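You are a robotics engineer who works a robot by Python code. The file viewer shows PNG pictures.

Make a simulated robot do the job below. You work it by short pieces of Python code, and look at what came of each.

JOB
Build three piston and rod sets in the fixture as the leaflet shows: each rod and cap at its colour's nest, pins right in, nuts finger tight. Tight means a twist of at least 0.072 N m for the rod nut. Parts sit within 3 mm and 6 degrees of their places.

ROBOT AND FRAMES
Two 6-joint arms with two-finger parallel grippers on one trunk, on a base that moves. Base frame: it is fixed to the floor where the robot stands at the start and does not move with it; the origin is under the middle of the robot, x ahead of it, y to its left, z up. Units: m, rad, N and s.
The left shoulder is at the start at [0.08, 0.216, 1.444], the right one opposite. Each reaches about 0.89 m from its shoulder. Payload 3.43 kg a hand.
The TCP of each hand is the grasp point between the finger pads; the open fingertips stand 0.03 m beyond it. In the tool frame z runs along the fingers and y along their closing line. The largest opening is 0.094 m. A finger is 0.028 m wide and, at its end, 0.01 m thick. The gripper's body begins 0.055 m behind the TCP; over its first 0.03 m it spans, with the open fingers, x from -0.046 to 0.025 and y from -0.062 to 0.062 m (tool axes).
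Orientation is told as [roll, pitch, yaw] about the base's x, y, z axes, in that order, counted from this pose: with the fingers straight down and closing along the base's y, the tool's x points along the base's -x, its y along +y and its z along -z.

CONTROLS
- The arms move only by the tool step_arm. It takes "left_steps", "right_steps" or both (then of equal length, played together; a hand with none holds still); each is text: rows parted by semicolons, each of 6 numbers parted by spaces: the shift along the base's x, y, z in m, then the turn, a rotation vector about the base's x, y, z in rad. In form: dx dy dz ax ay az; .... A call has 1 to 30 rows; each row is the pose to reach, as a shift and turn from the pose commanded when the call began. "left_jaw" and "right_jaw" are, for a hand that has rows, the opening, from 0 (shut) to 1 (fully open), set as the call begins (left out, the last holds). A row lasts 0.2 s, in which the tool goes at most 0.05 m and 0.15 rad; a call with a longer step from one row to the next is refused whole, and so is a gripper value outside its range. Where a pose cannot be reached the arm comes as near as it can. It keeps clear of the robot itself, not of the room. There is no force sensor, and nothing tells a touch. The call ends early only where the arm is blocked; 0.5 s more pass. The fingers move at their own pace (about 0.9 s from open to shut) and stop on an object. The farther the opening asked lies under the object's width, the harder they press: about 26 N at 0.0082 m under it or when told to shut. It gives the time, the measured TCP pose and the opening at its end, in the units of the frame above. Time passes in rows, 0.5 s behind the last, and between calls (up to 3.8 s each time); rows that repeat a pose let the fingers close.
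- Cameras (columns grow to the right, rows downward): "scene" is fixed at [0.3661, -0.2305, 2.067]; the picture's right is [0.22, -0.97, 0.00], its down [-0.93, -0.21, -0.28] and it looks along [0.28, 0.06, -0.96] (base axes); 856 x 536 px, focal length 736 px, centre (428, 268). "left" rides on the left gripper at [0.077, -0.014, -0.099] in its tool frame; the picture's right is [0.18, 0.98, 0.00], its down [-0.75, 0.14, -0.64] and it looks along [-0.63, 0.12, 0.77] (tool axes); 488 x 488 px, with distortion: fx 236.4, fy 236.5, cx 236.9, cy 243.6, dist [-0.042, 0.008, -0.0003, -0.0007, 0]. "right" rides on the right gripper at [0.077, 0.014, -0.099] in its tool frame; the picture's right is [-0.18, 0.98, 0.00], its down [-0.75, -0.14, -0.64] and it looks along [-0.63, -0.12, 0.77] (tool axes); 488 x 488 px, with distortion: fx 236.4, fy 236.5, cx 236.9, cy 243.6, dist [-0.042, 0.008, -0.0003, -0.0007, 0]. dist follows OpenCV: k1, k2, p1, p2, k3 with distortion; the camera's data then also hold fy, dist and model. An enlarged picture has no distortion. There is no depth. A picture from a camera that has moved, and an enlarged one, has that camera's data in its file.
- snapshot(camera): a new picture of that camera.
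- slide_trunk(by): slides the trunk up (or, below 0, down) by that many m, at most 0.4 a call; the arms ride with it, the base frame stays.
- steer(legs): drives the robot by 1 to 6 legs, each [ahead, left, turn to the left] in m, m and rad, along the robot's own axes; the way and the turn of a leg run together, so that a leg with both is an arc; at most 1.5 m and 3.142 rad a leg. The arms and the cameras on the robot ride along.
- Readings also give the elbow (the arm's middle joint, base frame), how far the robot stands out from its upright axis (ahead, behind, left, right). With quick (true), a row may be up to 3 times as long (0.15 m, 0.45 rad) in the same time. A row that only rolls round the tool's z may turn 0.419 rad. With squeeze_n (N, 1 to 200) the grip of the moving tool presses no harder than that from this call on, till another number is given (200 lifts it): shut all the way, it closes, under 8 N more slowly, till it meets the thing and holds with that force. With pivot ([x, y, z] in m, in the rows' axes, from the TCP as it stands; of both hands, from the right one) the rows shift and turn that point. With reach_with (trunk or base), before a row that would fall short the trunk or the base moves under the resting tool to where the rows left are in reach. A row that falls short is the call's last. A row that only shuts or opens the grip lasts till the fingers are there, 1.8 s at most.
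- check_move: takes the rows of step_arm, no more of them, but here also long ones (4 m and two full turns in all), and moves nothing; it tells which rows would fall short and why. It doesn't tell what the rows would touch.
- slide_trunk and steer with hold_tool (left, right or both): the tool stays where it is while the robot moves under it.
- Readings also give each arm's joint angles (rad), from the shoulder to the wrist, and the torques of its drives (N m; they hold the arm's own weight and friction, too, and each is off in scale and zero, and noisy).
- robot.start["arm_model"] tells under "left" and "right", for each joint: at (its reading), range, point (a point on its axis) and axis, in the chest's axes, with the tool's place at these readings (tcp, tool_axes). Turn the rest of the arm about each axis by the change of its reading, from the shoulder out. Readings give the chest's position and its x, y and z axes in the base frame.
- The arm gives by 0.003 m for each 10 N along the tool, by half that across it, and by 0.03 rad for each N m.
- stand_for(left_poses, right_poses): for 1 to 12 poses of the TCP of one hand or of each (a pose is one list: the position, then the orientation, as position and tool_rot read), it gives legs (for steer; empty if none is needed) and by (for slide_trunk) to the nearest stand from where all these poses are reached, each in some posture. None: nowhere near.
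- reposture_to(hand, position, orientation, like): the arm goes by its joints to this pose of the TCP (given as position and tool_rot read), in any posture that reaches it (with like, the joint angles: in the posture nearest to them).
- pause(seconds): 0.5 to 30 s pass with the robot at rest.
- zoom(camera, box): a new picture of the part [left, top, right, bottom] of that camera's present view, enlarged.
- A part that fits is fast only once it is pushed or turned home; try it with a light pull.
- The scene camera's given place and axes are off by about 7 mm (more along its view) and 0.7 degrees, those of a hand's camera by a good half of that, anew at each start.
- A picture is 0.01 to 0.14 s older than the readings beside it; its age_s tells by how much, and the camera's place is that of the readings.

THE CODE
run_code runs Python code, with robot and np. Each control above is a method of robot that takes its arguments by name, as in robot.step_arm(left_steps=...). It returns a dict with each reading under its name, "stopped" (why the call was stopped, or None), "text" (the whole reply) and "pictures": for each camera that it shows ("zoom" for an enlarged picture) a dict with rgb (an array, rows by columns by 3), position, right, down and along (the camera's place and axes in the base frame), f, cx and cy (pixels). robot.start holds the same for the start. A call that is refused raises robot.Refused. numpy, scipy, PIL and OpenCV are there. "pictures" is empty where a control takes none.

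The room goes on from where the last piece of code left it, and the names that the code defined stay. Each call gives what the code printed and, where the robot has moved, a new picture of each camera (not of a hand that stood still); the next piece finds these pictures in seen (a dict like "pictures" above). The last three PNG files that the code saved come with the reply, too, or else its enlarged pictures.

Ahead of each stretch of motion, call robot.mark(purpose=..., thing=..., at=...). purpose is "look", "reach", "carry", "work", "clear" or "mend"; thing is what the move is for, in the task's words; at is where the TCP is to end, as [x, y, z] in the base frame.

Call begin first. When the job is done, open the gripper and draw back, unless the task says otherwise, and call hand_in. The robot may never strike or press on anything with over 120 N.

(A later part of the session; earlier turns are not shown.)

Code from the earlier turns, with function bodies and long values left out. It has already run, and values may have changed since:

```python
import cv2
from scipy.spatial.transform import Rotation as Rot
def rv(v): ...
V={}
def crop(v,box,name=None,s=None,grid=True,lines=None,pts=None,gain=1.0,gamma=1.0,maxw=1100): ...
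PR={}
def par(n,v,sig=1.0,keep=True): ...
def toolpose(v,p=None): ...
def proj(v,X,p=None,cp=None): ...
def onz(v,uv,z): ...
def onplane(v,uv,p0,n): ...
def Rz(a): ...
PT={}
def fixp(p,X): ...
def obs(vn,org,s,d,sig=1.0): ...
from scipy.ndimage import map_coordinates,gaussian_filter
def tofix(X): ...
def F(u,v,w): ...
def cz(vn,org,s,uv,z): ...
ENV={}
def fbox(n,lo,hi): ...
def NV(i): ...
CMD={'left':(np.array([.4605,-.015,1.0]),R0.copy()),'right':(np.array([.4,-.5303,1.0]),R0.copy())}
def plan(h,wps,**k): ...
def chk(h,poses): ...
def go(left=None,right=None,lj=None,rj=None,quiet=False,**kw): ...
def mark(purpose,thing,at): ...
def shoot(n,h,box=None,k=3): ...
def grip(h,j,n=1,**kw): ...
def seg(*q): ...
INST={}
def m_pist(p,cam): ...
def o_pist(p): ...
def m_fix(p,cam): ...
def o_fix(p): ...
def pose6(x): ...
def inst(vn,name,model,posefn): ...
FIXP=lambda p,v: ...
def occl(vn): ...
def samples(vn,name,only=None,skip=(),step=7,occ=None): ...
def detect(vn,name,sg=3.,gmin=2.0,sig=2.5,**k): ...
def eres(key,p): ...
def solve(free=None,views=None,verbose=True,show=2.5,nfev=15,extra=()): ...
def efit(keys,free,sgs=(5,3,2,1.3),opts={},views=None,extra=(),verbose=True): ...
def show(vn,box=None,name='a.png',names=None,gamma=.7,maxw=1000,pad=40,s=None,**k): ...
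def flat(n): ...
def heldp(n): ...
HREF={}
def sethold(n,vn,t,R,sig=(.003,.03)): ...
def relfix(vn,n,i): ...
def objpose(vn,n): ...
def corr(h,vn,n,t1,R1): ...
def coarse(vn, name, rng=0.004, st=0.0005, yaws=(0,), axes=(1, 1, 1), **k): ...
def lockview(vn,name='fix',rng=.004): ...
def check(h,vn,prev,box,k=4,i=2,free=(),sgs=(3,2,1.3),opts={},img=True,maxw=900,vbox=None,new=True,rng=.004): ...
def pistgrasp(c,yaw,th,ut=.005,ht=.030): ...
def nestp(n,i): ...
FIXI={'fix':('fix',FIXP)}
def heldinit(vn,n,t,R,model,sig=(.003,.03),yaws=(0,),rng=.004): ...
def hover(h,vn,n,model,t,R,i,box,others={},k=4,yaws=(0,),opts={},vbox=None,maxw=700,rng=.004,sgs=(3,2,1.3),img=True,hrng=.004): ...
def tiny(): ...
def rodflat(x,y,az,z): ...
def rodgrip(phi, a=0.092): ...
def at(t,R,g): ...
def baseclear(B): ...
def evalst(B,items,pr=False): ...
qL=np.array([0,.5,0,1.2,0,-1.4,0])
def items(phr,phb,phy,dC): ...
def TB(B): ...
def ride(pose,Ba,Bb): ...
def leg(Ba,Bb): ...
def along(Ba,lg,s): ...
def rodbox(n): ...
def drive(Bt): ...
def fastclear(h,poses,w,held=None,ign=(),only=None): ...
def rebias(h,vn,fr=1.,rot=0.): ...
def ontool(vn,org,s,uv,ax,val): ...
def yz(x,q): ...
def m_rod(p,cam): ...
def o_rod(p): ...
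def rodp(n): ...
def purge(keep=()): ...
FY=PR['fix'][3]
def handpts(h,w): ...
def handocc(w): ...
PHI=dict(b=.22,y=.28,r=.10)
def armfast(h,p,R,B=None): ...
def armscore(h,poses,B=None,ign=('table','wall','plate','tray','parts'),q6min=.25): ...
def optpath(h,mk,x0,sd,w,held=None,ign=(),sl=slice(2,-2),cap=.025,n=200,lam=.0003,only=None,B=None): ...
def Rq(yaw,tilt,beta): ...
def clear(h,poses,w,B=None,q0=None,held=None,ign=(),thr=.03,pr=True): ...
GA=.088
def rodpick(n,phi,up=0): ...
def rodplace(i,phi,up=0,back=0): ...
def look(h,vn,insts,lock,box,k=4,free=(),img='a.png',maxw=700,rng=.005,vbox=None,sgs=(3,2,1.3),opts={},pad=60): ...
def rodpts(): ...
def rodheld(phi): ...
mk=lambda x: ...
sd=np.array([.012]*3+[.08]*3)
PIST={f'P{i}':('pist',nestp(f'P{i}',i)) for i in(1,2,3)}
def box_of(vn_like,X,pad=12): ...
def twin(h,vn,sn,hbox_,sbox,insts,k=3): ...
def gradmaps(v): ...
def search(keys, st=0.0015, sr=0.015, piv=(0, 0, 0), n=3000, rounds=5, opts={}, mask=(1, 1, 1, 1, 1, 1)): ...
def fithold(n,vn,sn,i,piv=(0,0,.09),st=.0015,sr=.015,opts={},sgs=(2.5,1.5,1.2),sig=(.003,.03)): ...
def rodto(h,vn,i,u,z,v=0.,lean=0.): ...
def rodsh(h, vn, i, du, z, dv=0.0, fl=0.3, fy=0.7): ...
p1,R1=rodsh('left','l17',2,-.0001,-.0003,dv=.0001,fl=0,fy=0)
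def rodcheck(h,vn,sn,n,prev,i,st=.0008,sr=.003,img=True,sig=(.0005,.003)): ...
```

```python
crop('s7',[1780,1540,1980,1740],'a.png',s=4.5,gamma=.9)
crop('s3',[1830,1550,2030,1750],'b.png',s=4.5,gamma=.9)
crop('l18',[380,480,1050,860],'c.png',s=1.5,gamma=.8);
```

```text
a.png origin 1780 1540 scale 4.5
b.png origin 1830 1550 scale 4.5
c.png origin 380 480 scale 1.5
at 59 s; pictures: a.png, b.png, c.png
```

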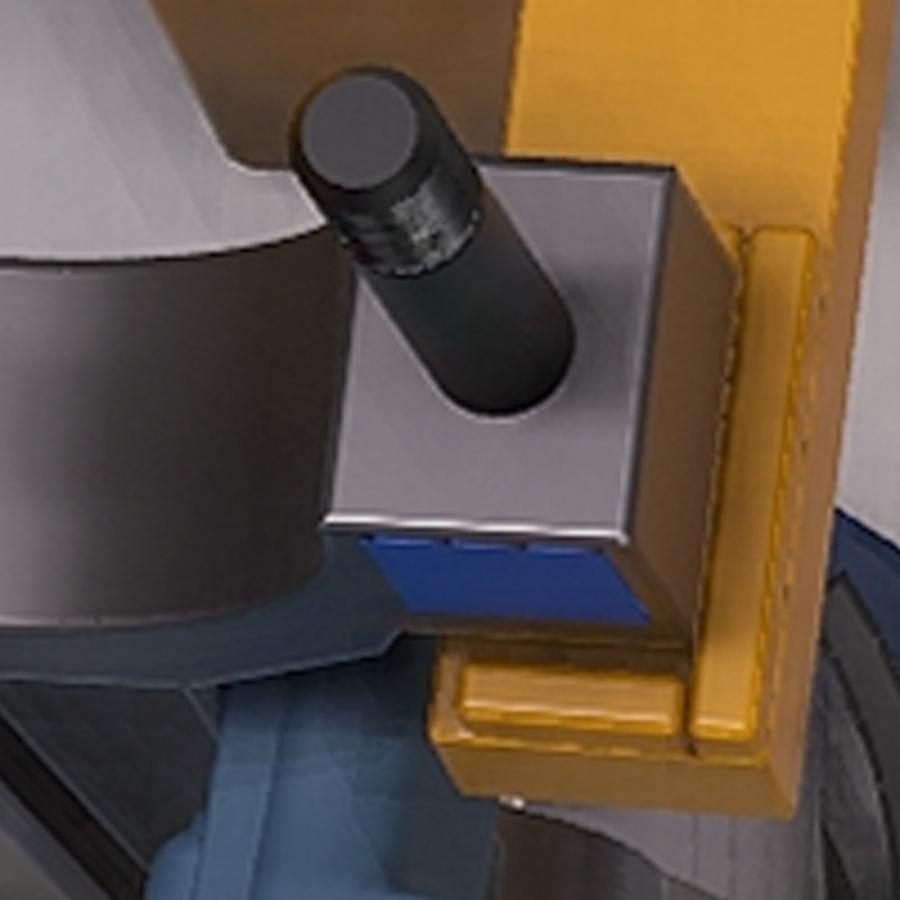

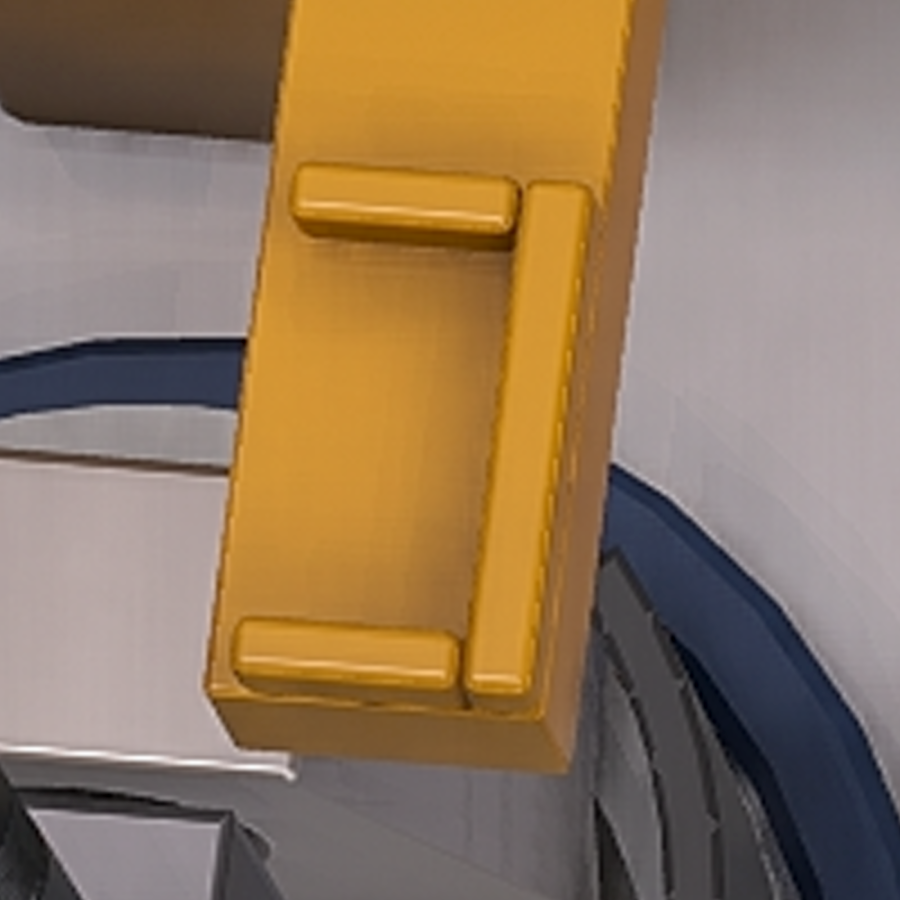

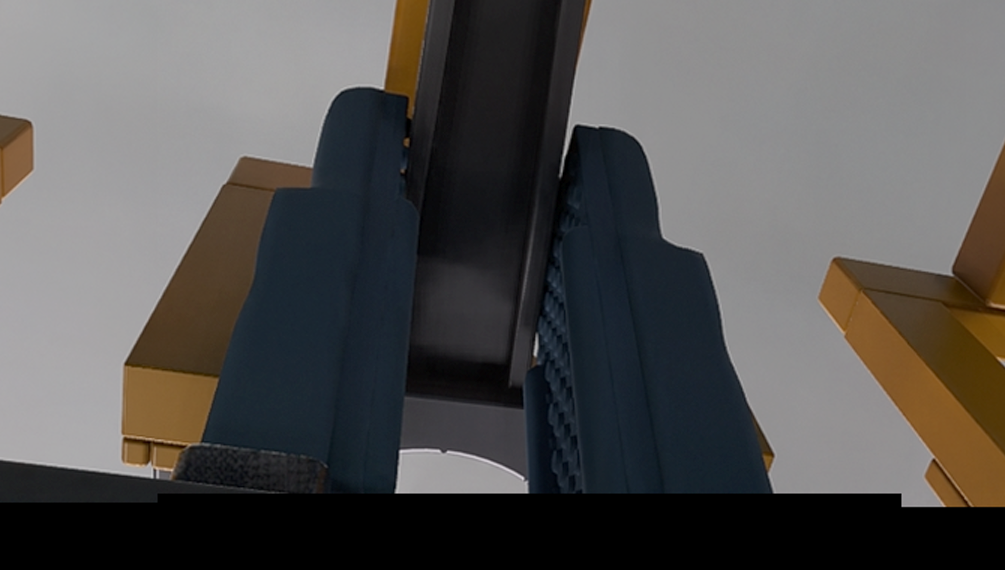

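```python
par('wall',[.0112,.0144,.0298,.0425,.0462,.0045],[.001]*6) # inner u, outer u, inner end v, outer wall inner v, outer v, height
def m_wall(p,cam):
    a,b,c,d,e,h=p['wall']; H=p['fork'][3]; C={}
    for i,k in[(1,1),(2,0),(3,-1)]:
        v=k*p['pitch'][0]
        for s in(1,-1):
            z=H+h-.0002
            C[f'w{i}{s}b']=seg([b,v+s*(c+.001),z],[b,v+s*(d-.001),z]); C[f'w{i}{s}f']=seg([-a,v+s*(c+.001),z],[-a,v+s*(d-.001),z])
            C[f'w{i}{s}bb']=seg([a,v+s*(c+.001),H],[a,v+s*(d-.001),H])
            for nm,y in[('i',d),('o',e)]: C[f'w{i}{s}{nm}']=seg([-a,v+s*y,z],[a,v+s*y,z])
            C[f'w{i}{s}t']=seg([-b,v+s*(c+.001),H+h],[-b,v+s*(e-.001),H+h])
    return C
Hh=PR['fix'][2]+PR['fork'][3]
for h_ in(.004,.005,.006):
    print(h_,[(tofix(cz('s3',(1830,1550),4.5,u,Hh+h_))*1000).round(2)[:2].tolist() for u in[(405,196),(347,649),(530,437)]])
# wall height from the hand view
t,R=PR['fix'][:3],Rz(FY)
print('wall top',[(tofix(onplane('l14',np.array(u)/.8197,F(-.0144,0,0),R[:,0]))*1000).round(1) for u in[(207,440),(263,447),(412,472),(463,479),(194,424),(261,433)]])
def studs(sn,guess):
    out=[]
    for g in guess:
        x0,y0=(np.array(g)-24).round().astype(int); a=cv2.resize(V[sn]['rgb'][y0:y0+48,x0:x0+48].astype(np.float32).mean(2),None,fx=4,fy=4,interpolation=cv2.INTER_CUBIC)
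        c=(np.array(g)-[x0,y0])*4; best=(-1e9,); th=np.linspace(0,2*np.pi,48,endpoint=False); e=np.c_[np.cos(th),np.sin(th)]; a=gaussian_filter(a,1.5)
        for dx in np.arange(-28,28.1,1.):
            for dy in np.arange(-28,28.1,1.):
                q=c+[dx,dy]-.5; i_=map_coordinates(a,(q+e*46).T[::-1],order=1,mode='nearest'); o_=map_coordinates(a,(q+e*56).T[::-1],order=1,mode='nearest')
                s=np.clip(i_-o_,-10,25).mean()-i_.std()
                if s>best[0]: best=(s,c+[dx,dy])
        out.append(best[1]/4+[x0,y0])
    return np.array(out)
def studfit(sn,vn,i):
    t,R=objpose(vn,'held'); G=np.array([[0,s*PR['rst'][0],PR['rst'][2]] for s in(1,-1)])@R.T+t
    U=studs(sn,proj(sn,G)); X=np.array([onz(sn,u,g[2]) for u,g in zip(U,G)]); print(sn,'stud shift px',(U-proj(sn,G)).round(1).tolist(),'tops',((tofix(X)-[0,NV(i),0])*1000).round(2).tolist()); return X
for sn,vn in[('s3','l14'),('s4','l15'),('s5','l16'),('s6','l17'),('s7','l18')]: studfit(sn,vn,2)
tiny()
```

```text
0.004 [[12.86, -35.96], [-12.4, -35.94], [0.05, -44.24]]
0.005 [[12.57, -36.13], [-12.66, -36.12], [-0.22, -44.4]]
0.006 [[12.28, -36.3], [-12.92, -36.29], [-0.49, -44.57]]
wall top [array([ -14.4, -103.7,  161.8]), array([-14.4, -88.3, 161.2]), array([-14.4, -45.5, 161.7]), array([-14.4, -30.3, 161.4]), array([ -14.4, -106.7,  157.7]), array([-14.4, -88.5, 157.2])]
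s3 stud shift px [[-0.5, 0.2], [-0.8, -0.8]] tops [[-45.91, 35.0, 253.78], [-45.8, -32.62, 253.68]]
s4 stud shift px [[1.0, 2.8], [0.8, 0.2]] tops [[-2.09, 33.29, 251.36], [-1.84, -34.28, 251.25]]
s5 stud shift px [[1.2, 3.0], [0.8, 1.2]] tops [[-0.71, 33.29, 239.98], [0.04, -34.24, 239.9]]
s6 stud shift px [[1.8, 4.8], [1.5, 4.5]] tops [[1.13, 34.44, 222.4], [1.4, -33.19, 222.74]]
s7 stud shift px [[-2.0, 0.0], [-4.0, -4.2]] tops [[-0.56, 35.14, 219.54], [0.48, -31.98, 220.71]]
at 59 s; pictures: t.png
```

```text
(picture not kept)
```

```python
def nudge(pose,c,d,rot):
    Q=Rz(FY); D=rv(Q@np.array(rot,float)); return c+D@(pose[0]-c)+Q@np.array(d,float),D@pose[1]
c=F(0,NV(2),PR['fork'][3]); p0=CMD['left']
a1=nudge(p0,c,[0,0,.0025],[0,0,0]); a2=nudge(p0,c,[-.0009,-.0002,.0025],[0,0,-.013]); a3=nudge(p0,c,[-.0009,-.0002,0],[0,0,-.013])
mark('mend','blue rod',a3[0]); go(left=[a1,nudge(p0,c,[-.00045,-.0001,.0025],[0,0,-.0065]),a2,a2,a3])
a,b,sh=rodcheck('left','l19','s8','hb6','hb2',2); studfit('s8','l19',2);
```

```text
left t 60.8 stop None pos [0.5967, 0.024, 0.9997] err mm [ 2.1  2.  -0.7] rot mrad [ 6. -5.  3.] w 0.0215 chest [0.1991, -0.0903, 1.4435]
l19 camera-derived tcp err [2.5 1.3 0.7] [ 7.  -2.8  3.6]
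('l19', 'fix') 698 med 0.51; ('l19', 'P1') 316 med 0.3; ('l19', 'P2') 480 med 0.64; ('l19', 'P3') 91 med 0.56; ('l19', 'held') 91 med 1.06; ('s8', 'held') 262 med 0.71; 
true tcp err [ 1.1  1.4 -0.7] [ 5.6 -6.5  0.2] slip [-0.3  0.5  0.4 -2.6  1.7 -4.2]
held vs nest [ 0.11 -0.15 31.76] [-0.26 -0.28 -0.67]
shoulder vs pocket [-0.5   0.43  1.87]
b.png origin 1490 1472 scale 1.5414
s8 stud shift px [[-2.2, 0.2], [-3.8, -4.0]] tops [[-0.49, 35.05, 217.82], [-0.3, -32.19, 218.12]]
at 61 s; pictures: scene, left, b.png
```

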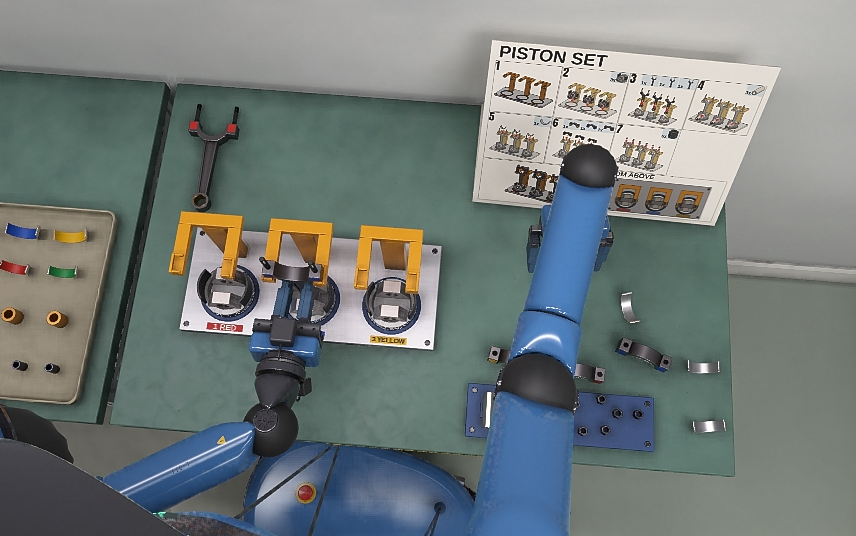

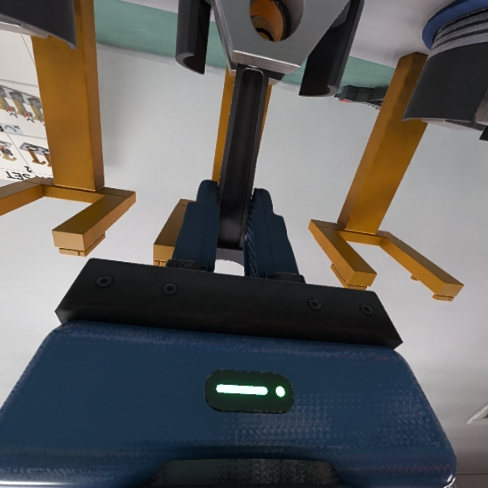

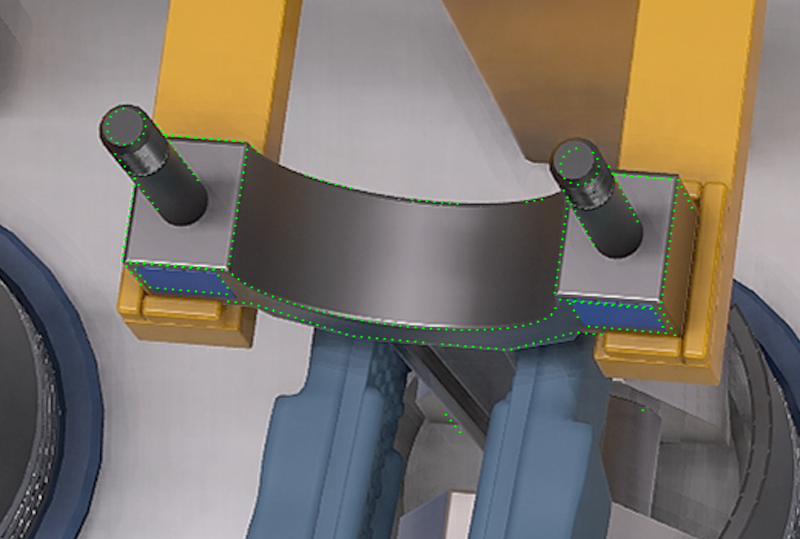

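```python
a1=nudge(CMD['left'],c,[0,-.0007,-.0015],[0,0,0])
mark('carry','blue rod',a1[0]); go(left=[a1],quiet=True)
mark('clear','blue rod',a1[0]); grip('left',.36)
def rodn(n,i): return lambda p,v:(fixp(p,np.array([0,(2-i)*p['pitch'][0],p['fork'][3]])+p[n][:3])-Rz(p['fix'][3])@rv(p[n][3:])@[0,0,p['rd'][1]],Rz(p['fix'][3])@rv(p[n][3:]))
for i in(1,2,3): par(f'Q{i}',[0]*6,[.001,.001,.002,.01,.01,.015])
def rodseat(h,vn,sn,i,img=True):
    c=proj('s0',np.array([F(0,NV(i),.2)]))/6; n=f'Q{i}'
    twin(h,vn,sn,[0,0,488,270],[c[0,0]-45,c[0,1]-30,c[0,0]+85,c[0,1]+55],dict(FIXI,**PIST))
    for x in[vn,sn]: inst(x,n,'rod',rodn(n,i))
    lockview(vn); efit([(vn,k) for k in INST[vn] if k!=n],['v_'+vn],sgs=(3,2),verbose=False)
    s,t,R=search([(vn,n),(sn,n)],.0007,.006,(0,0,.13)); PR[n]=np.r_[tofix(t+R@[0,0,PR['rd'][1]])-[0,NV(i),PR['fork'][3]],Rot.from_matrix(Rz(FY).T@R).as_rotvec()]
    efit([(vn,k) for k in INST[vn]]+[(sn,n)],[n,'v_'+vn,f'P{i}'],sgs=(1.5,1.2)); print(n,(PR[n]*1000).round(2),'piston',(PR[f'P{i}']*1000).round(2))
    if img: show(sn,None,'b.png',maxw=800,names=[n],pad=70)
    purge()
rodseat('left','l20','s9',2); show('l20',[560,0,1100,800],'a.png',maxw=900)
```

```text
left t 62.7 stop None pos [0.5954, 0.0234, 0.9975] err mm [ 0.7  2.1 -1.4] rot mrad [ 6. -6.  5.] w 0.0338 chest [0.1987, -0.0906, 1.4434]
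l20 camera-derived tcp err [1.  0.9 0.3] [ 5.6 -5.2  3.2]
('l20', 'fix') 670 med 0.5; ('l20', 'P1') 345 med 0.34; ('l20', 'P2') 520 med 0.26; ('l20', 'P3') 91 med 0.18; ('l20', 'Q2') 270 med 1.45; ('s9', 'Q2') 289 med 0.73; 
Q2 [-0.59 -0.39  0.56 -0.59  4.28  5.91] piston [-0.21  0.03 -0.35 -0.7  -1.86  0.04]
b.png origin 1495 1475 scale 1.5444
a.png origin 560 0 scale 0.9
at 63 s; pictures: scene, left, b.png, a.png
```

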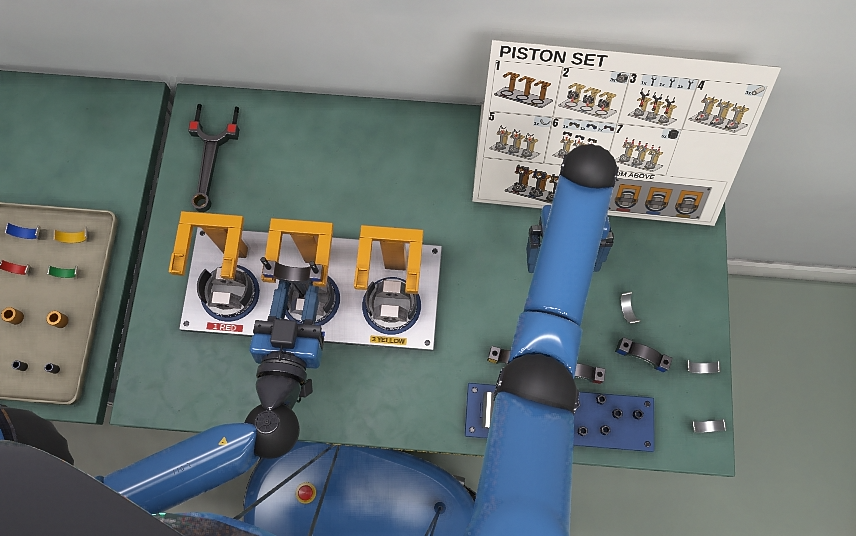

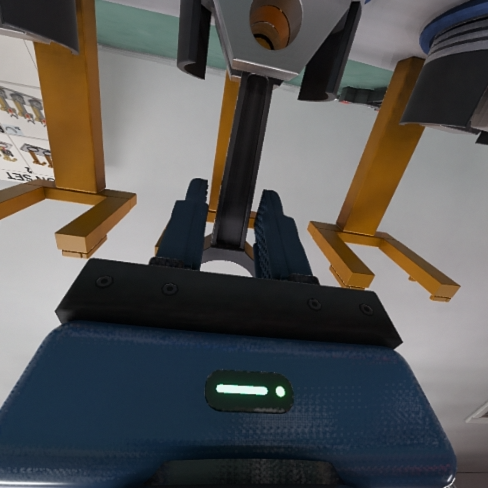

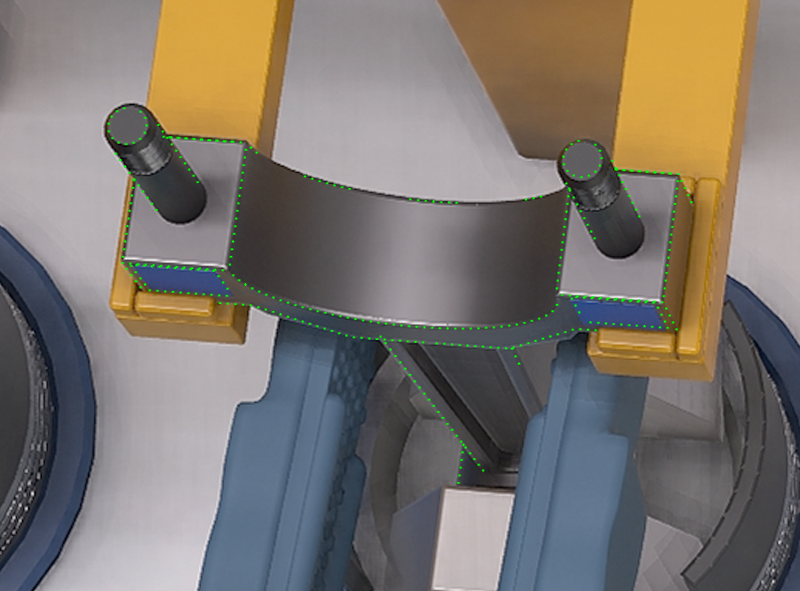

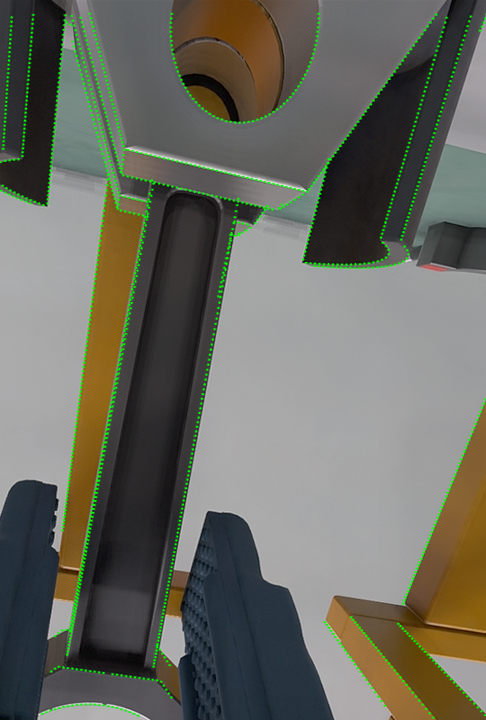

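```python
def rodenv(i,top=.217):
    v=NV(i); fbox(f'Q{i}a',[-.0105,v-.042,.14],[.0105,v+.042,.177]); fbox(f'Q{i}s',[-.007,v-.011,.04],[.007,v+.011,.145])
    for s in(1,-1): fbox(f'Q{i}t{s}',[-.004,v+s*.0339-.004,.17],[.004,v+s*.0339+.004,top])
rodenv(2); rodbox('r')
pr_,Rr=rodpick('r',PHI['r']); prer=pr_-.05*Rr[:,2]; p1,R1=CMD['left']; U=Rz(FY)[:,0]; Vv=Rz(FY)[:,1]
mk=lambda x:plan('left',[(p1-.045*U,R1,.12),(x[:3],Rq(*x[3:6])),(x[6:9],Rq(*x[9:12])),(prer,Rr,.18)])
paL=optpath('left',mk,[.57,.11,1.11,.15,1.05,0, .76,.24,1.09,.15,.4,0],np.tile(sd,2),.034,ign=('table',),sl=slice(3,-1),n=300,cap=.025)
clear('left',paL,.034,thr=.035); chk('left',paL+[(pr_,Rr)]); clear('left',[(pr_,Rr)],.034,q0=qL,thr=.04)
py,Ry=rodpick('y',PHI['y']); tiny()
```

```text
clr 0.025 margin 0.14 [0.533, 0.096, 1.082, 0.222, 1.431, 0.124, 0.758, 0.236, 1.095, 0.185, 0.449, 0.19] 20
left ik err 0.0 q end [ 0.37  0.72  0.81 -0.01 -1.64 -0.13] max dq 0.62 lim margin [0.81 0.35 0.14 1.33 0.26 1.31]
   finger-Q2s 3@0, finger-Q2a 7@0, finger-armR2 13@0, finger-armL2 14@0, finger-armL1 26@9, finger-armR1 27@8, finger-bar1 29@9, finger-post1 30@9, finger-Q2t1 31@5, finger-rodr 33@19, finger-rodBr 33@19
every row is in reach
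left ik err 0.0 q end [ 0.37  0.77  0.57 -0.01 -1.44 -0.13] max dq  lim margin [1.49 1.4  0.53 2.85 0.57 2.88]
   finger-rodr 2@0, finger-table 3@0, finger-rodBr 9@0
at 63 s; pictures: scene, t.png
```

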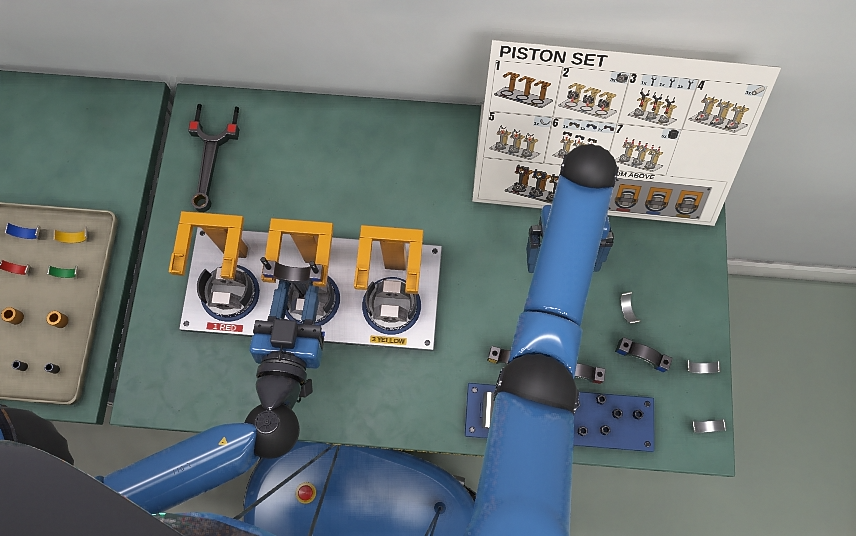

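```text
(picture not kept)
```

```python
armscore.__defaults__=(None,('table','wall','plate','tray','parts'),.7)
mk=lambda x:plan('left',[(p1-.05*U,R1,.12),(x[:3],Rq(*x[3:6]),.17),(x[6:9],Rq(*x[9:12])),(prer,Rr,.18)])
paL=optpath('left',mk,[.555,.10,1.10,.2,1.1,0, .758,.236,1.095,.185,.45,.1],np.tile(sd,2),.034,ign=('table',),sl=slice(3,-1),n=300,cap=.024)
qs=clear('left',paL,.034,thr=.035); chk('left',paL+[(pr_,Rr)])
if np.abs(np.diff(qs,axis=0)).max()<.36:
    paR=plan('right',[(py+[0,0,.01],Ry,.1),(py,Ry,.04)],smooth=.4); paR=[CMD['right']]*(len(paL)-len(paR))+paR
    mark('reach','yellow rod and red rod',py); go(left=paL,right=paR,rj=.45)
    look('left','l21',dict(Rr=('rod',rodp('r'))),'Rr',[150,0,330,280],img='a.png',maxw=600)
```

```text
clr 0.024 margin 0.12 [0.541, 0.104, 1.086, 0.467, 1.1, 0.269, 0.695, 0.167, 1.094, 0.453, 0.706, 0.141] 20
left ik err 0.0 q end [ 0.37  0.72  0.81 -0.01 -1.64 -0.13] max dq 0.36 lim margin [0.8  0.46 0.12 1.48 0.27 1.36]
   finger-Q2s 3@0, finger-Q2a 7@0, finger-armR2 13@0, finger-armL2 14@0, body-Q2t1 20@9, finger-bar1 25@10, finger-post1 25@10, finger-armR1 28@9, finger-Q2t1 28@5, finger-armL1 28@10, cam-Q2t1 30@11, cam-armL1 30@15, cam-post1 31@15, cam-bar1 31@15, finger-rodr 33@19, finger-rodBr 33@19
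every row is in reach
at 63 s; pictures: scene
```

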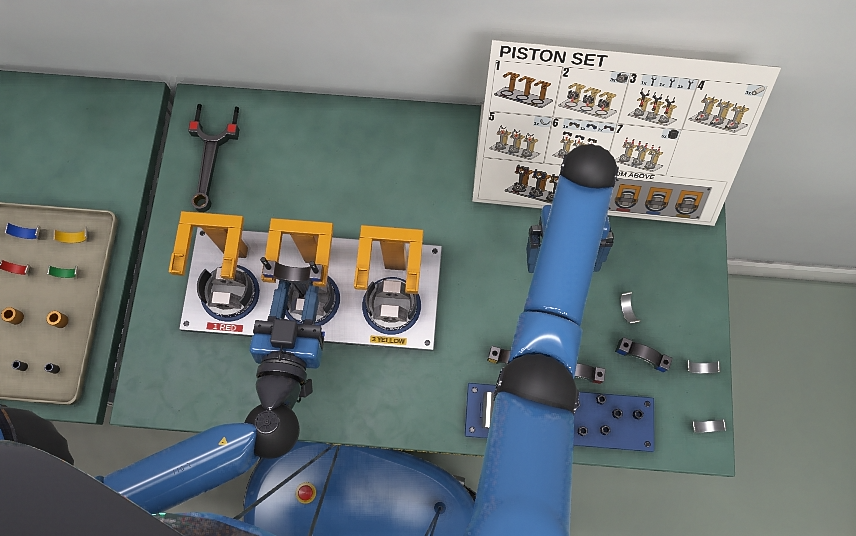

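```python
shoot('r7','right',[160,100,340,290],4); INST['r7']=dict(INST['r6']); b=lockview('r7','Ry',.005); print(b); purge()
if np.linalg.norm(b[1])<.004 and b[0]>1.7:
    paR=plan('right',[(py+[0,0,.0105],Ry,.1),(py+[0,0,.0005],Ry,.04)],smooth=.4); paR=[CMD['right']]*(len(paL)-len(paR))+paR
    mark('reach','yellow rod and red rod',py); go(left=paL,right=paR,rj=.45)
    look('left','l21',dict(Rr=('rod',rodp('r'))),'Rr',[150,0,330,280],img='a.png',maxw=600)
```

```text
r7 camera-derived tcp err [ 0.5  1.1 -2.5] [ 0.3 -3.3  3.3]
(np.float64(2.0520371902115313), array([ 0.0005,  0.001 , -0.0025]), 0)
left t 67.1 stop None pos [0.8398, 0.2732, 0.9447] err mm [ 0.4  2.1 -0.2] rot mrad [ 3. -1. -3.] w 0.0338 chest [0.1986, -0.0906, 1.4434]
right t 67.1 stop None pos [0.7535, -0.3729, 0.8947] err mm [ 1.4 -3.8 -2.4] rot mrad [-1. -2.  1.] w 0.0427 chest [0.1986, -0.0906, 1.4434]
l21 camera-derived tcp err [ 1.3  1.2 -2.3] [ 3.6 -1.1 -1.4]
lock (np.float64(2.139073773323786), array([ 0.002 ,  0.002 , -0.0025]), 0)
('l21', 'Rr') 544 med 0.55; 
true tcp err [-0.5 -0.5  0. ] [ 1.6  2.2 -0.2]
a.png origin 776 -45 scale 0.4061
at 67 s; pictures: scene, right, left, a.png
```

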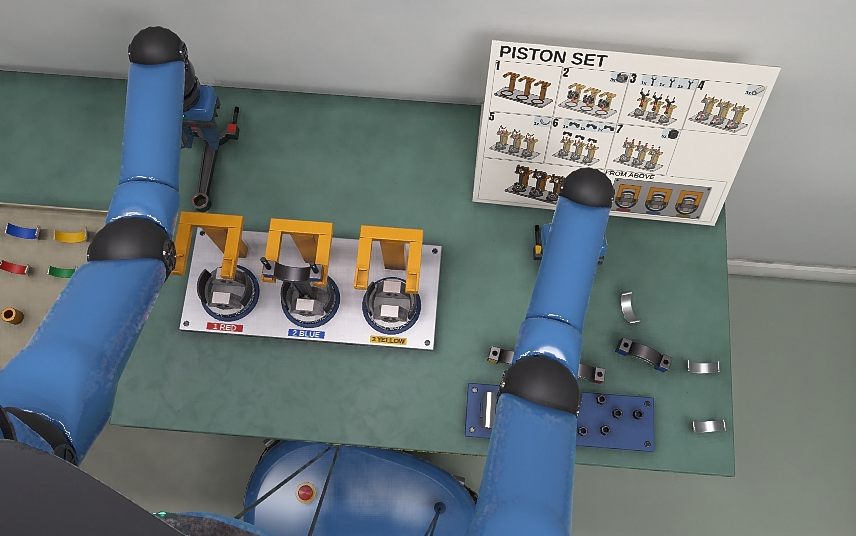

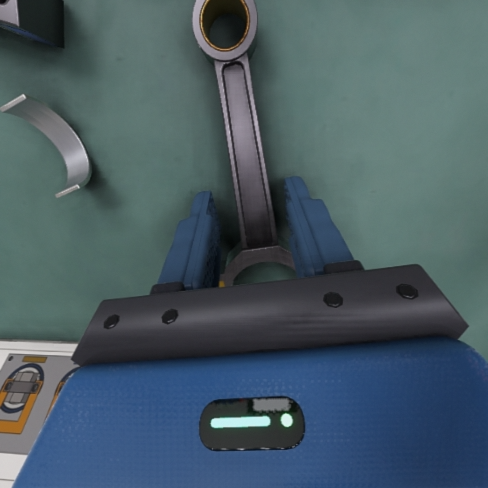

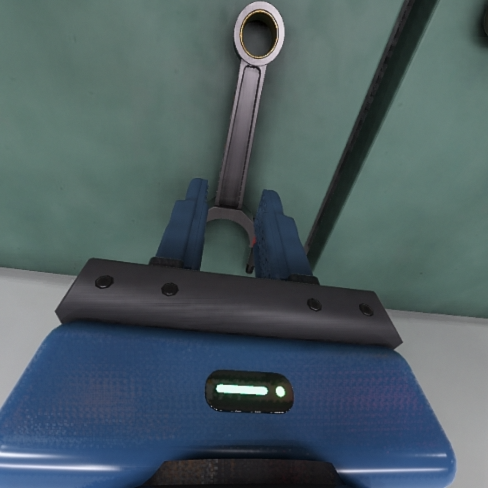

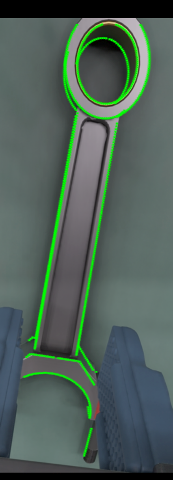

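```python
mark('reach','yellow rod',py); grip('right',0)
for k in['rody','rodBy']: del ENV[k]
held=rodheld(PHI['y']); pf,Rf=rodplace(3,PHI['y'],.041,.045); py,Ry=CMD['right']
armscore.__defaults__=(None,('table','wall','plate','tray','parts'),.55)
mk=lambda x:plan('right',[(py+[0,0,.05],Ry,.12),(x[:3],Rq(*x[3:6])),(x[6:9],Rq(*x[9:12])),(pf,Rf,.15)])
paR=optpath('right',mk,[.70,-.33,1.02,.25,.3,0, .585,-.19,1.05,.2,1.05,0],np.tile(sd,2),.021,held,ign=('table',),sl=slice(3,-3),n=300,cap=.025)
qs=clear('right',paR,.021,held=held,thr=.035); chk('right',paR); tiny()
```

```text
right t 68.2 stop None pos [0.7538, -0.3715, 0.8951] err mm [ 1.7 -2.4 -2. ] rot mrad [ 0. -1.  8.] w 0.0214 chest [0.199, -0.0906, 1.4434]
clr 0.0227 margin 0.1 [0.751, -0.329, 1.04, 0.189, 0.332, -0.05, 0.578, -0.186, 1.067, 0.109, 1.116, -0.137] 17
right ik err 0.0 q end [-1.06 -0.42  2.11 -1.1  -0.9   1.17] max dq 0.28 lim margin [0.81 0.7  0.2  1.76 0.1  1.83]
   held-parts -4@0, held-table 6@0, held-n3 8@16, finger-table 9@0, held-leaflet 20@0, finger-armR3 25@12, held-armR3 26@14, finger-armL3 27@16, held-armL3 30@16
every row is in reach
at 68 s; pictures: scene, right, t.png
```

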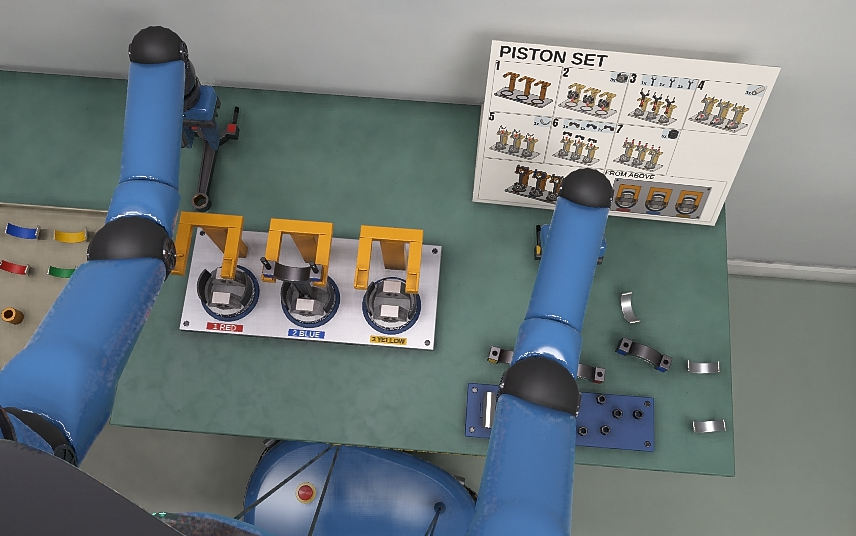

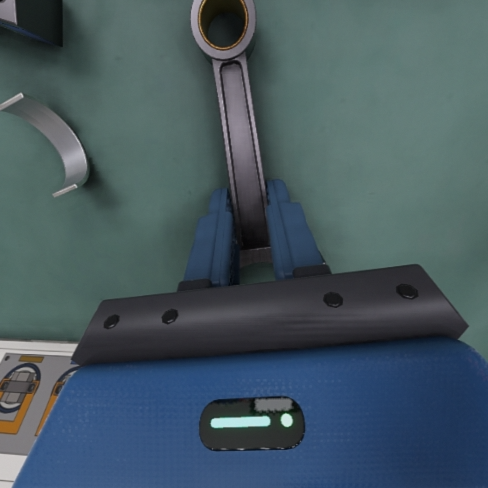

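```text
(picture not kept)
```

```python
mark('carry','yellow rod',pf); go(right=paR)
RODS={'Q2':('rod',rodn('Q2',2))}
def rodfirst(h,vn,sn,n,i):
    c=proj('s0',np.array([F(-.045,NV(i),.22)]))/6
    twin(h,vn,sn,[0,0,488,300],[c[0,0]-60,c[0,1]-45,c[0,0]+70,c[0,1]+40],dict(FIXI,**PIST,**RODS))
    sethold(n,vn,F(-.045,NV(i),.070),Rz(FY))
    for x in[vn,sn]: inst(x,'held','rod',heldp(n))
    print(lockview(vn,rng=.005)); efit([(vn,k) for k in INST[vn] if k!='held'],['v_'+vn],sgs=(3,2,1.3),verbose=False)
    t,R=toolpose(vn); g=rodgrip(PHI['rby'[i-1]],GA); Rr_=R@g[1].T; sethold(n,vn,t-Rr_@g[0],Rr_)
    a,b=fithold(n,vn,sn,i); studfit(sn,vn,i)
    show(vn,[500,0,980,860],'a.png',maxw=900,names=['held']); show(sn,None,'b.png',maxw=700,names=['held'],pad=30); purge()
rodfirst('right','r8','s10','hy',3)
```

```text
right t 72.1 stop None pos [0.5708, -0.1184, 1.0389] err mm [ 2.  -2.8 -2.5] rot mrad [-6. -2.  3.] w 0.0214 chest [0.1992, -0.0908, 1.4434]
r8 camera-derived tcp err [ 2.   0.3 -3.8] [-7.3 -2.4  4.5]
(np.float64(2.2596967219783397), array([ 0.001 ,  0.003 , -0.0015]), 0)
('r8', 'fix') 360 med 0.4; ('r8', 'P3') 140 med 0.43; ('r8', 'Q2') 376 med 0.96; ('r8', 'held') 283 med 0.8; ('s10', 'held') 303 med 0.66; 
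score 2.04 true tcp err [ 1.4 -2.2 -2.7] [-3.7 -2.4  0.5]
held vs nest [-44.11  -0.98  67.48] [ 0.53 -0.2  -0.01] sd [0.06 0.05 0.22 1.97 1.93 0.87]
s10 stud shift px [[1.2, -0.5], [0.5, -0.2]] tops [[-44.62, 30.9, 254.0], [-44.7, -36.65, 253.38]]
a.png origin 500 0 scale 0.8372
b.png origin 2082 1706 scale 1.6055
at 72 s; pictures: scene, right, a.png, b.png
```

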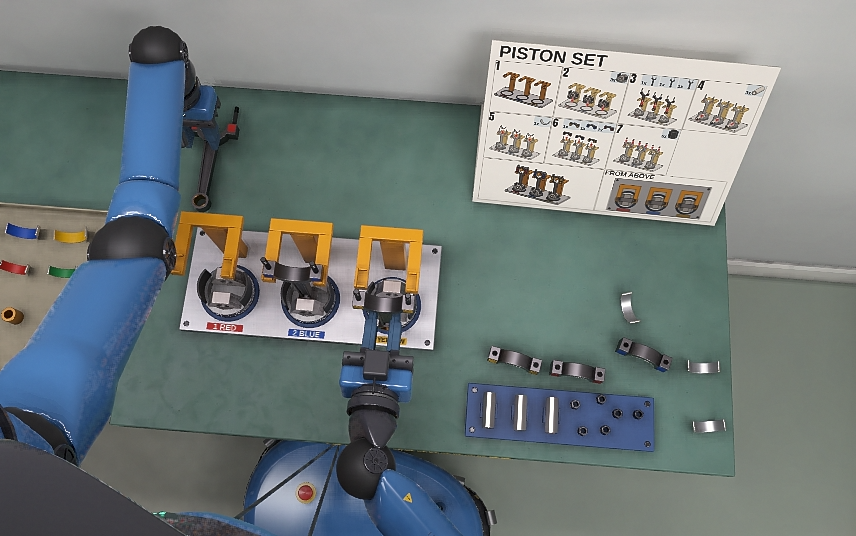

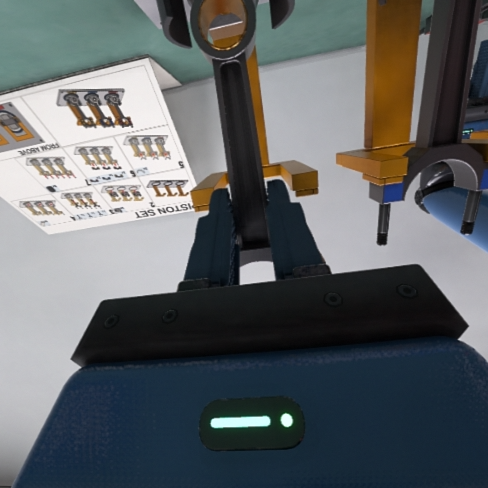

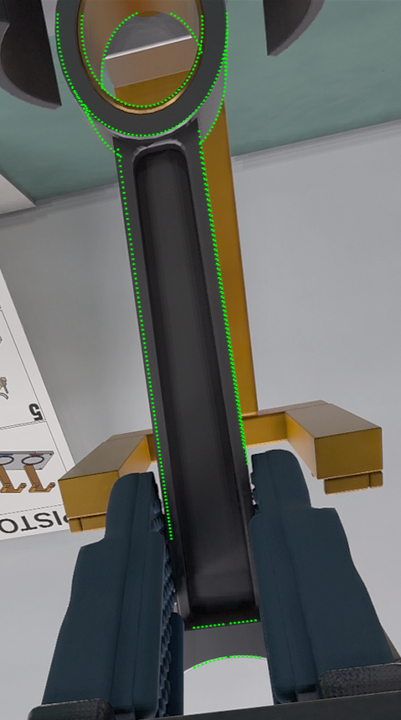

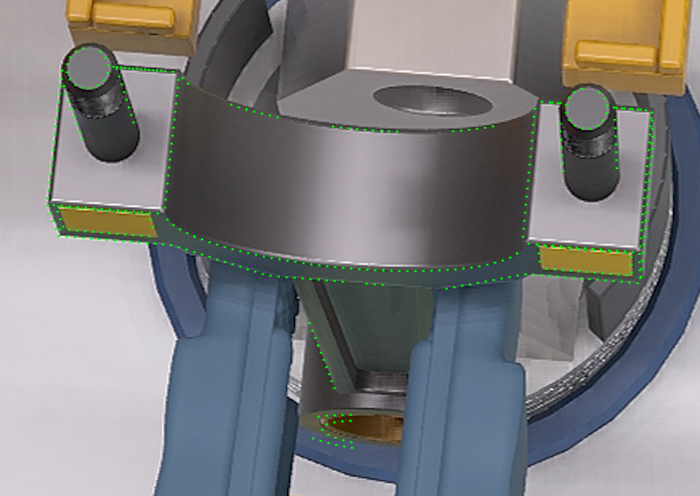

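```python
def rodcheck(h,vn,sn,n,prev,i,img=False,sig=(.0005,.003)):
    c=proj('s0',np.array([F(0,NV(i),.2)]))/6
    twin(h,vn,sn,[0,0,488,270],[c[0,0]-45,c[0,1]-30,c[0,0]+85,c[0,1]+55],dict(FIXI,**PIST,**RODS))
    HREF[n]=HREF[prev]@np.eye(3); par(n,PR[prev],[sig[0]]*3+[sig[1]]*3,keep=False)
    for x in[vn,sn]: inst(x,'held','rod',heldp(n))
    lockview(vn,rng=.005); efit([(vn,k) for k in INST[vn] if k!='held'],['v_'+vn],sgs=(3,2),verbose=False)
    # stud tops in the scene view as point features
    t,R=objpose(vn,'held'); G=np.array([[0,s*PR['rst'][0],PR['rst'][2]] for s in(1,-1)]); Us=studs(sn,proj(sn,G@R.T+t))
    for s,g,u in zip('LR',G,Us):
        PT[f'st{s}{n}']=lambda p,g=g,n=n,sn=sn:(lambda tr:tr[0]+tr[1]@g)(heldp(n)(p,V[sn])); obs(sn,(0,0),1,{f'st{s}{n}':u},.2)
    solve([n,'v_'+vn],[vn,sn],verbose=False)
    efit([(vn,k) for k in INST[vn]],[n,'v_'+vn],sgs=(2,1.5,1.2),views=[vn,sn])
    t,R=toolpose(vn); c=V[vn]['cmd'][h]; print('true tcp err',((t-c[0])*1000).round(1),(Rot.from_matrix(R@c[1].T).as_rotvec()*1000).round(1),'slip',((PR[n]-PR[prev])*1000).round(1))
    a,b=relfix(vn,'held',i); print('held vs nest',(a*1000).round(2),np.degrees(b).round(2))
    t,R=objpose(vn,'held'); sh=tofix(t+R@[0,0,PR['rd'][1]])-[0,NV(i),PR['fork'][3]]; print('shoulder vs pocket',(sh*1000).round(2))
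    if img: show(sn,None,'b.png',maxw=700,names=['held'],pad=50)
    else: tiny()
    purge(); return a,b,sh
p1,R1=rodto('right','r8',3,.0002,.064,v=-.0002)
mark('carry','yellow rod',p1); go(right=plan('right',[(p1+[0,0,.003]-.008*U,R1,.08),(p1,R1,.03)],smooth=.4))
a,b,sh=rodcheck('right','r9','s11','hy2','hy',3,img=True)
```

```text
right t 74.2 stop None pos [0.6143, -0.1118, 1.0376] err mm [ 1.5 -4.2 -0.4] rot mrad [-5. -2.  2.] w 0.0214 chest [0.1993, -0.0906, 1.4434]
r9 camera-derived tcp err [ 0.  -2.9 -2.9] [-4.8 -3.   2.8]
s11 pts rms 1.06 []; ('r9', 'fix') 474 med 0.51; ('r9', 'P3') 36 med 0.16; ('r9', 'Q2') 188 med 1.69; ('r9', 'held') 279 med 0.76; 
true tcp err [ 0.2 -3.3 -1.5] [-3.4 -1.8 -0.8] slip [ 0.   0.   0.  -0.9  1.   0.7]
held vs nest [-1.17 -1.06 65.14] [ 0.08  0.09 -0.04]
shoulder vs pocket [-0.97 -1.24 35.24]
b.png origin 2079 1497 scale 1.4815
at 74 s; pictures: scene, right, b.png
```

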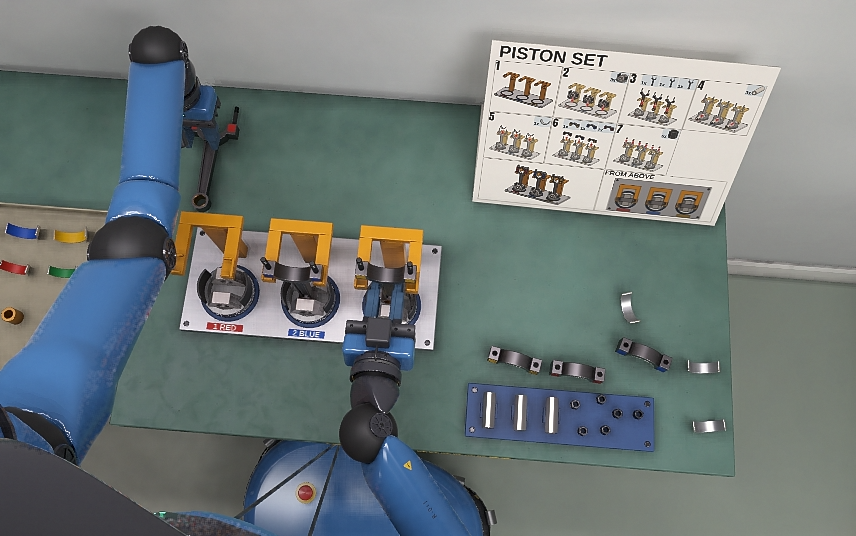

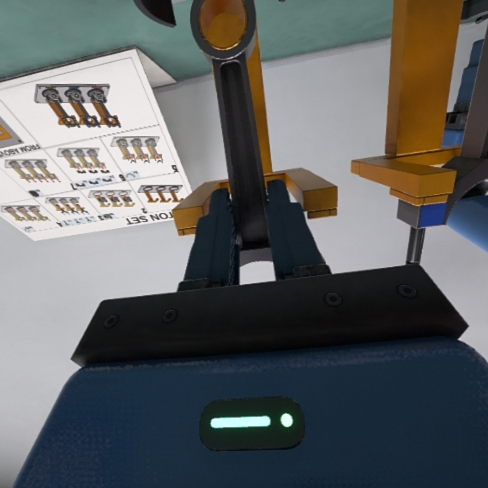

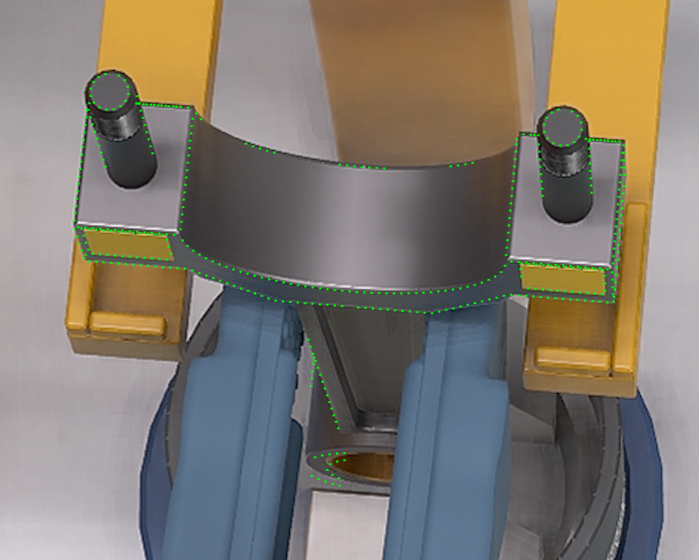

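```python
p1,R1=rodto('right','r9',3,.0001,.054,v=-.0001)
mark('carry','yellow rod',p1); go(right=plan('right',[(p1+[0,0,.010],R1,.01),(p1,R1,.025)],smooth=.3))
a,b,sh=rodcheck('right','r10','s12','hy3','hy',3)
```

```text
right t 75.7 stop None pos [0.6142, -0.1096, 1.0251] err mm [ 0.5 -3.2 -1.7] rot mrad [-3. -5. -2.] w 0.0214 chest [0.1993, -0.0905, 1.4434]
r10 camera-derived tcp err [ 1.1 -1.3 -1.6] [-3.7 -6.3  1.6]
s12 pts rms 1.0 []; ('r10', 'fix') 479 med 0.42; ('r10', 'P3') 130 med 0.31; ('r10', 'Q2') 171 med 1.23; ('r10', 'held') 274 med 0.83; 
true tcp err [ 0.8 -2.9 -1.8] [-0.7 -6.4 -1.2] slip [ 0.   0.  -0.1 -0.  -0.2  1.3]
held vs nest [ 1.13  0.45 53.85] [ 0.13 -0.35 -0.08]
shoulder vs pocket [ 0.35  0.15 23.96]
at 76 s; pictures: scene, right, t.png
```

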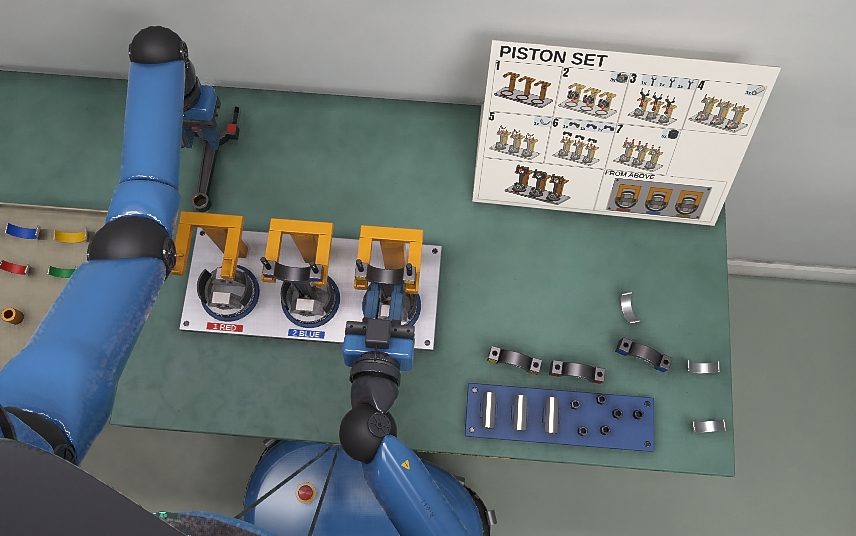

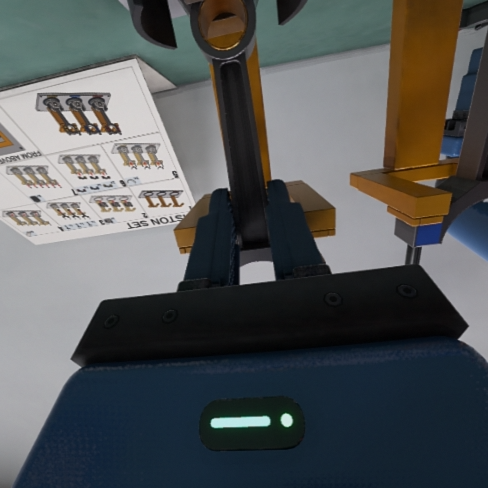

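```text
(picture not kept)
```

```python
p1,R1=rodsh('right','r10',3,0,.0058,fl=.3,fy=0)
mark('carry','yellow rod',p1); go(right=plan('right',[(p1,R1,.03)],smooth=.3))
a,b,sh=rodcheck('right','r11','s13','hy4','hy',3)
```

```text
right t 77.2 stop None pos [0.6145, -0.1093, 1.0077] err mm [ 1.2 -2.7 -1. ] rot mrad [-3. -2.  0.] w 0.0214 chest [0.1994, -0.0905, 1.4434]
r11 camera-derived tcp err [ 1.1 -1.3 -1.4] [-5.4 -3.9 -1.9]
s13 pts rms 1.63 [('stLhy4', [-0.6, -0.0])]; ('r11', 'fix') 420 med 0.41; ('r11', 'P2') 60 med 0.72; ('r11', 'P3') 468 med 0.29; ('r11', 'Q2') 125 med 1.6; ('r11', 'held') 178 med 0.82; 
true tcp err [ 0.7 -3.1 -1.5] [-2.1 -5.1 -2.7] slip [ 0.   0.2  0.1 -1.  -0.2  2.7]
held vs nest [ 0.42  0.1  35.87] [ 0.16 -0.16 -0.14]
shoulder vs pocket [ 0.06 -0.26  5.98]
at 77 s; pictures: scene, right, t.png
```

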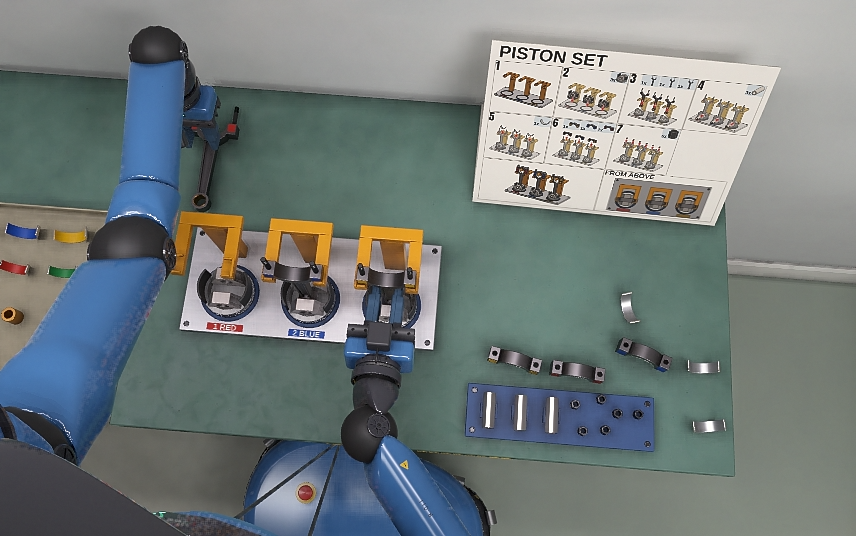

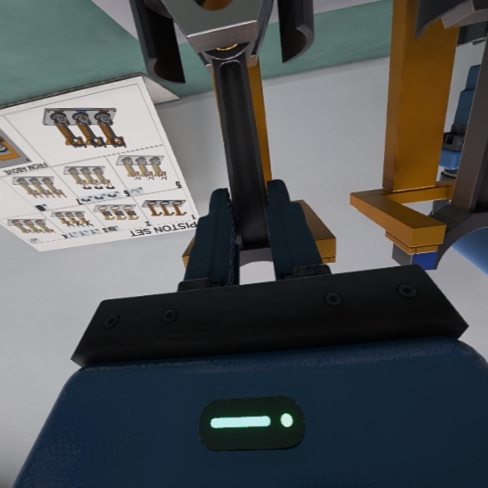

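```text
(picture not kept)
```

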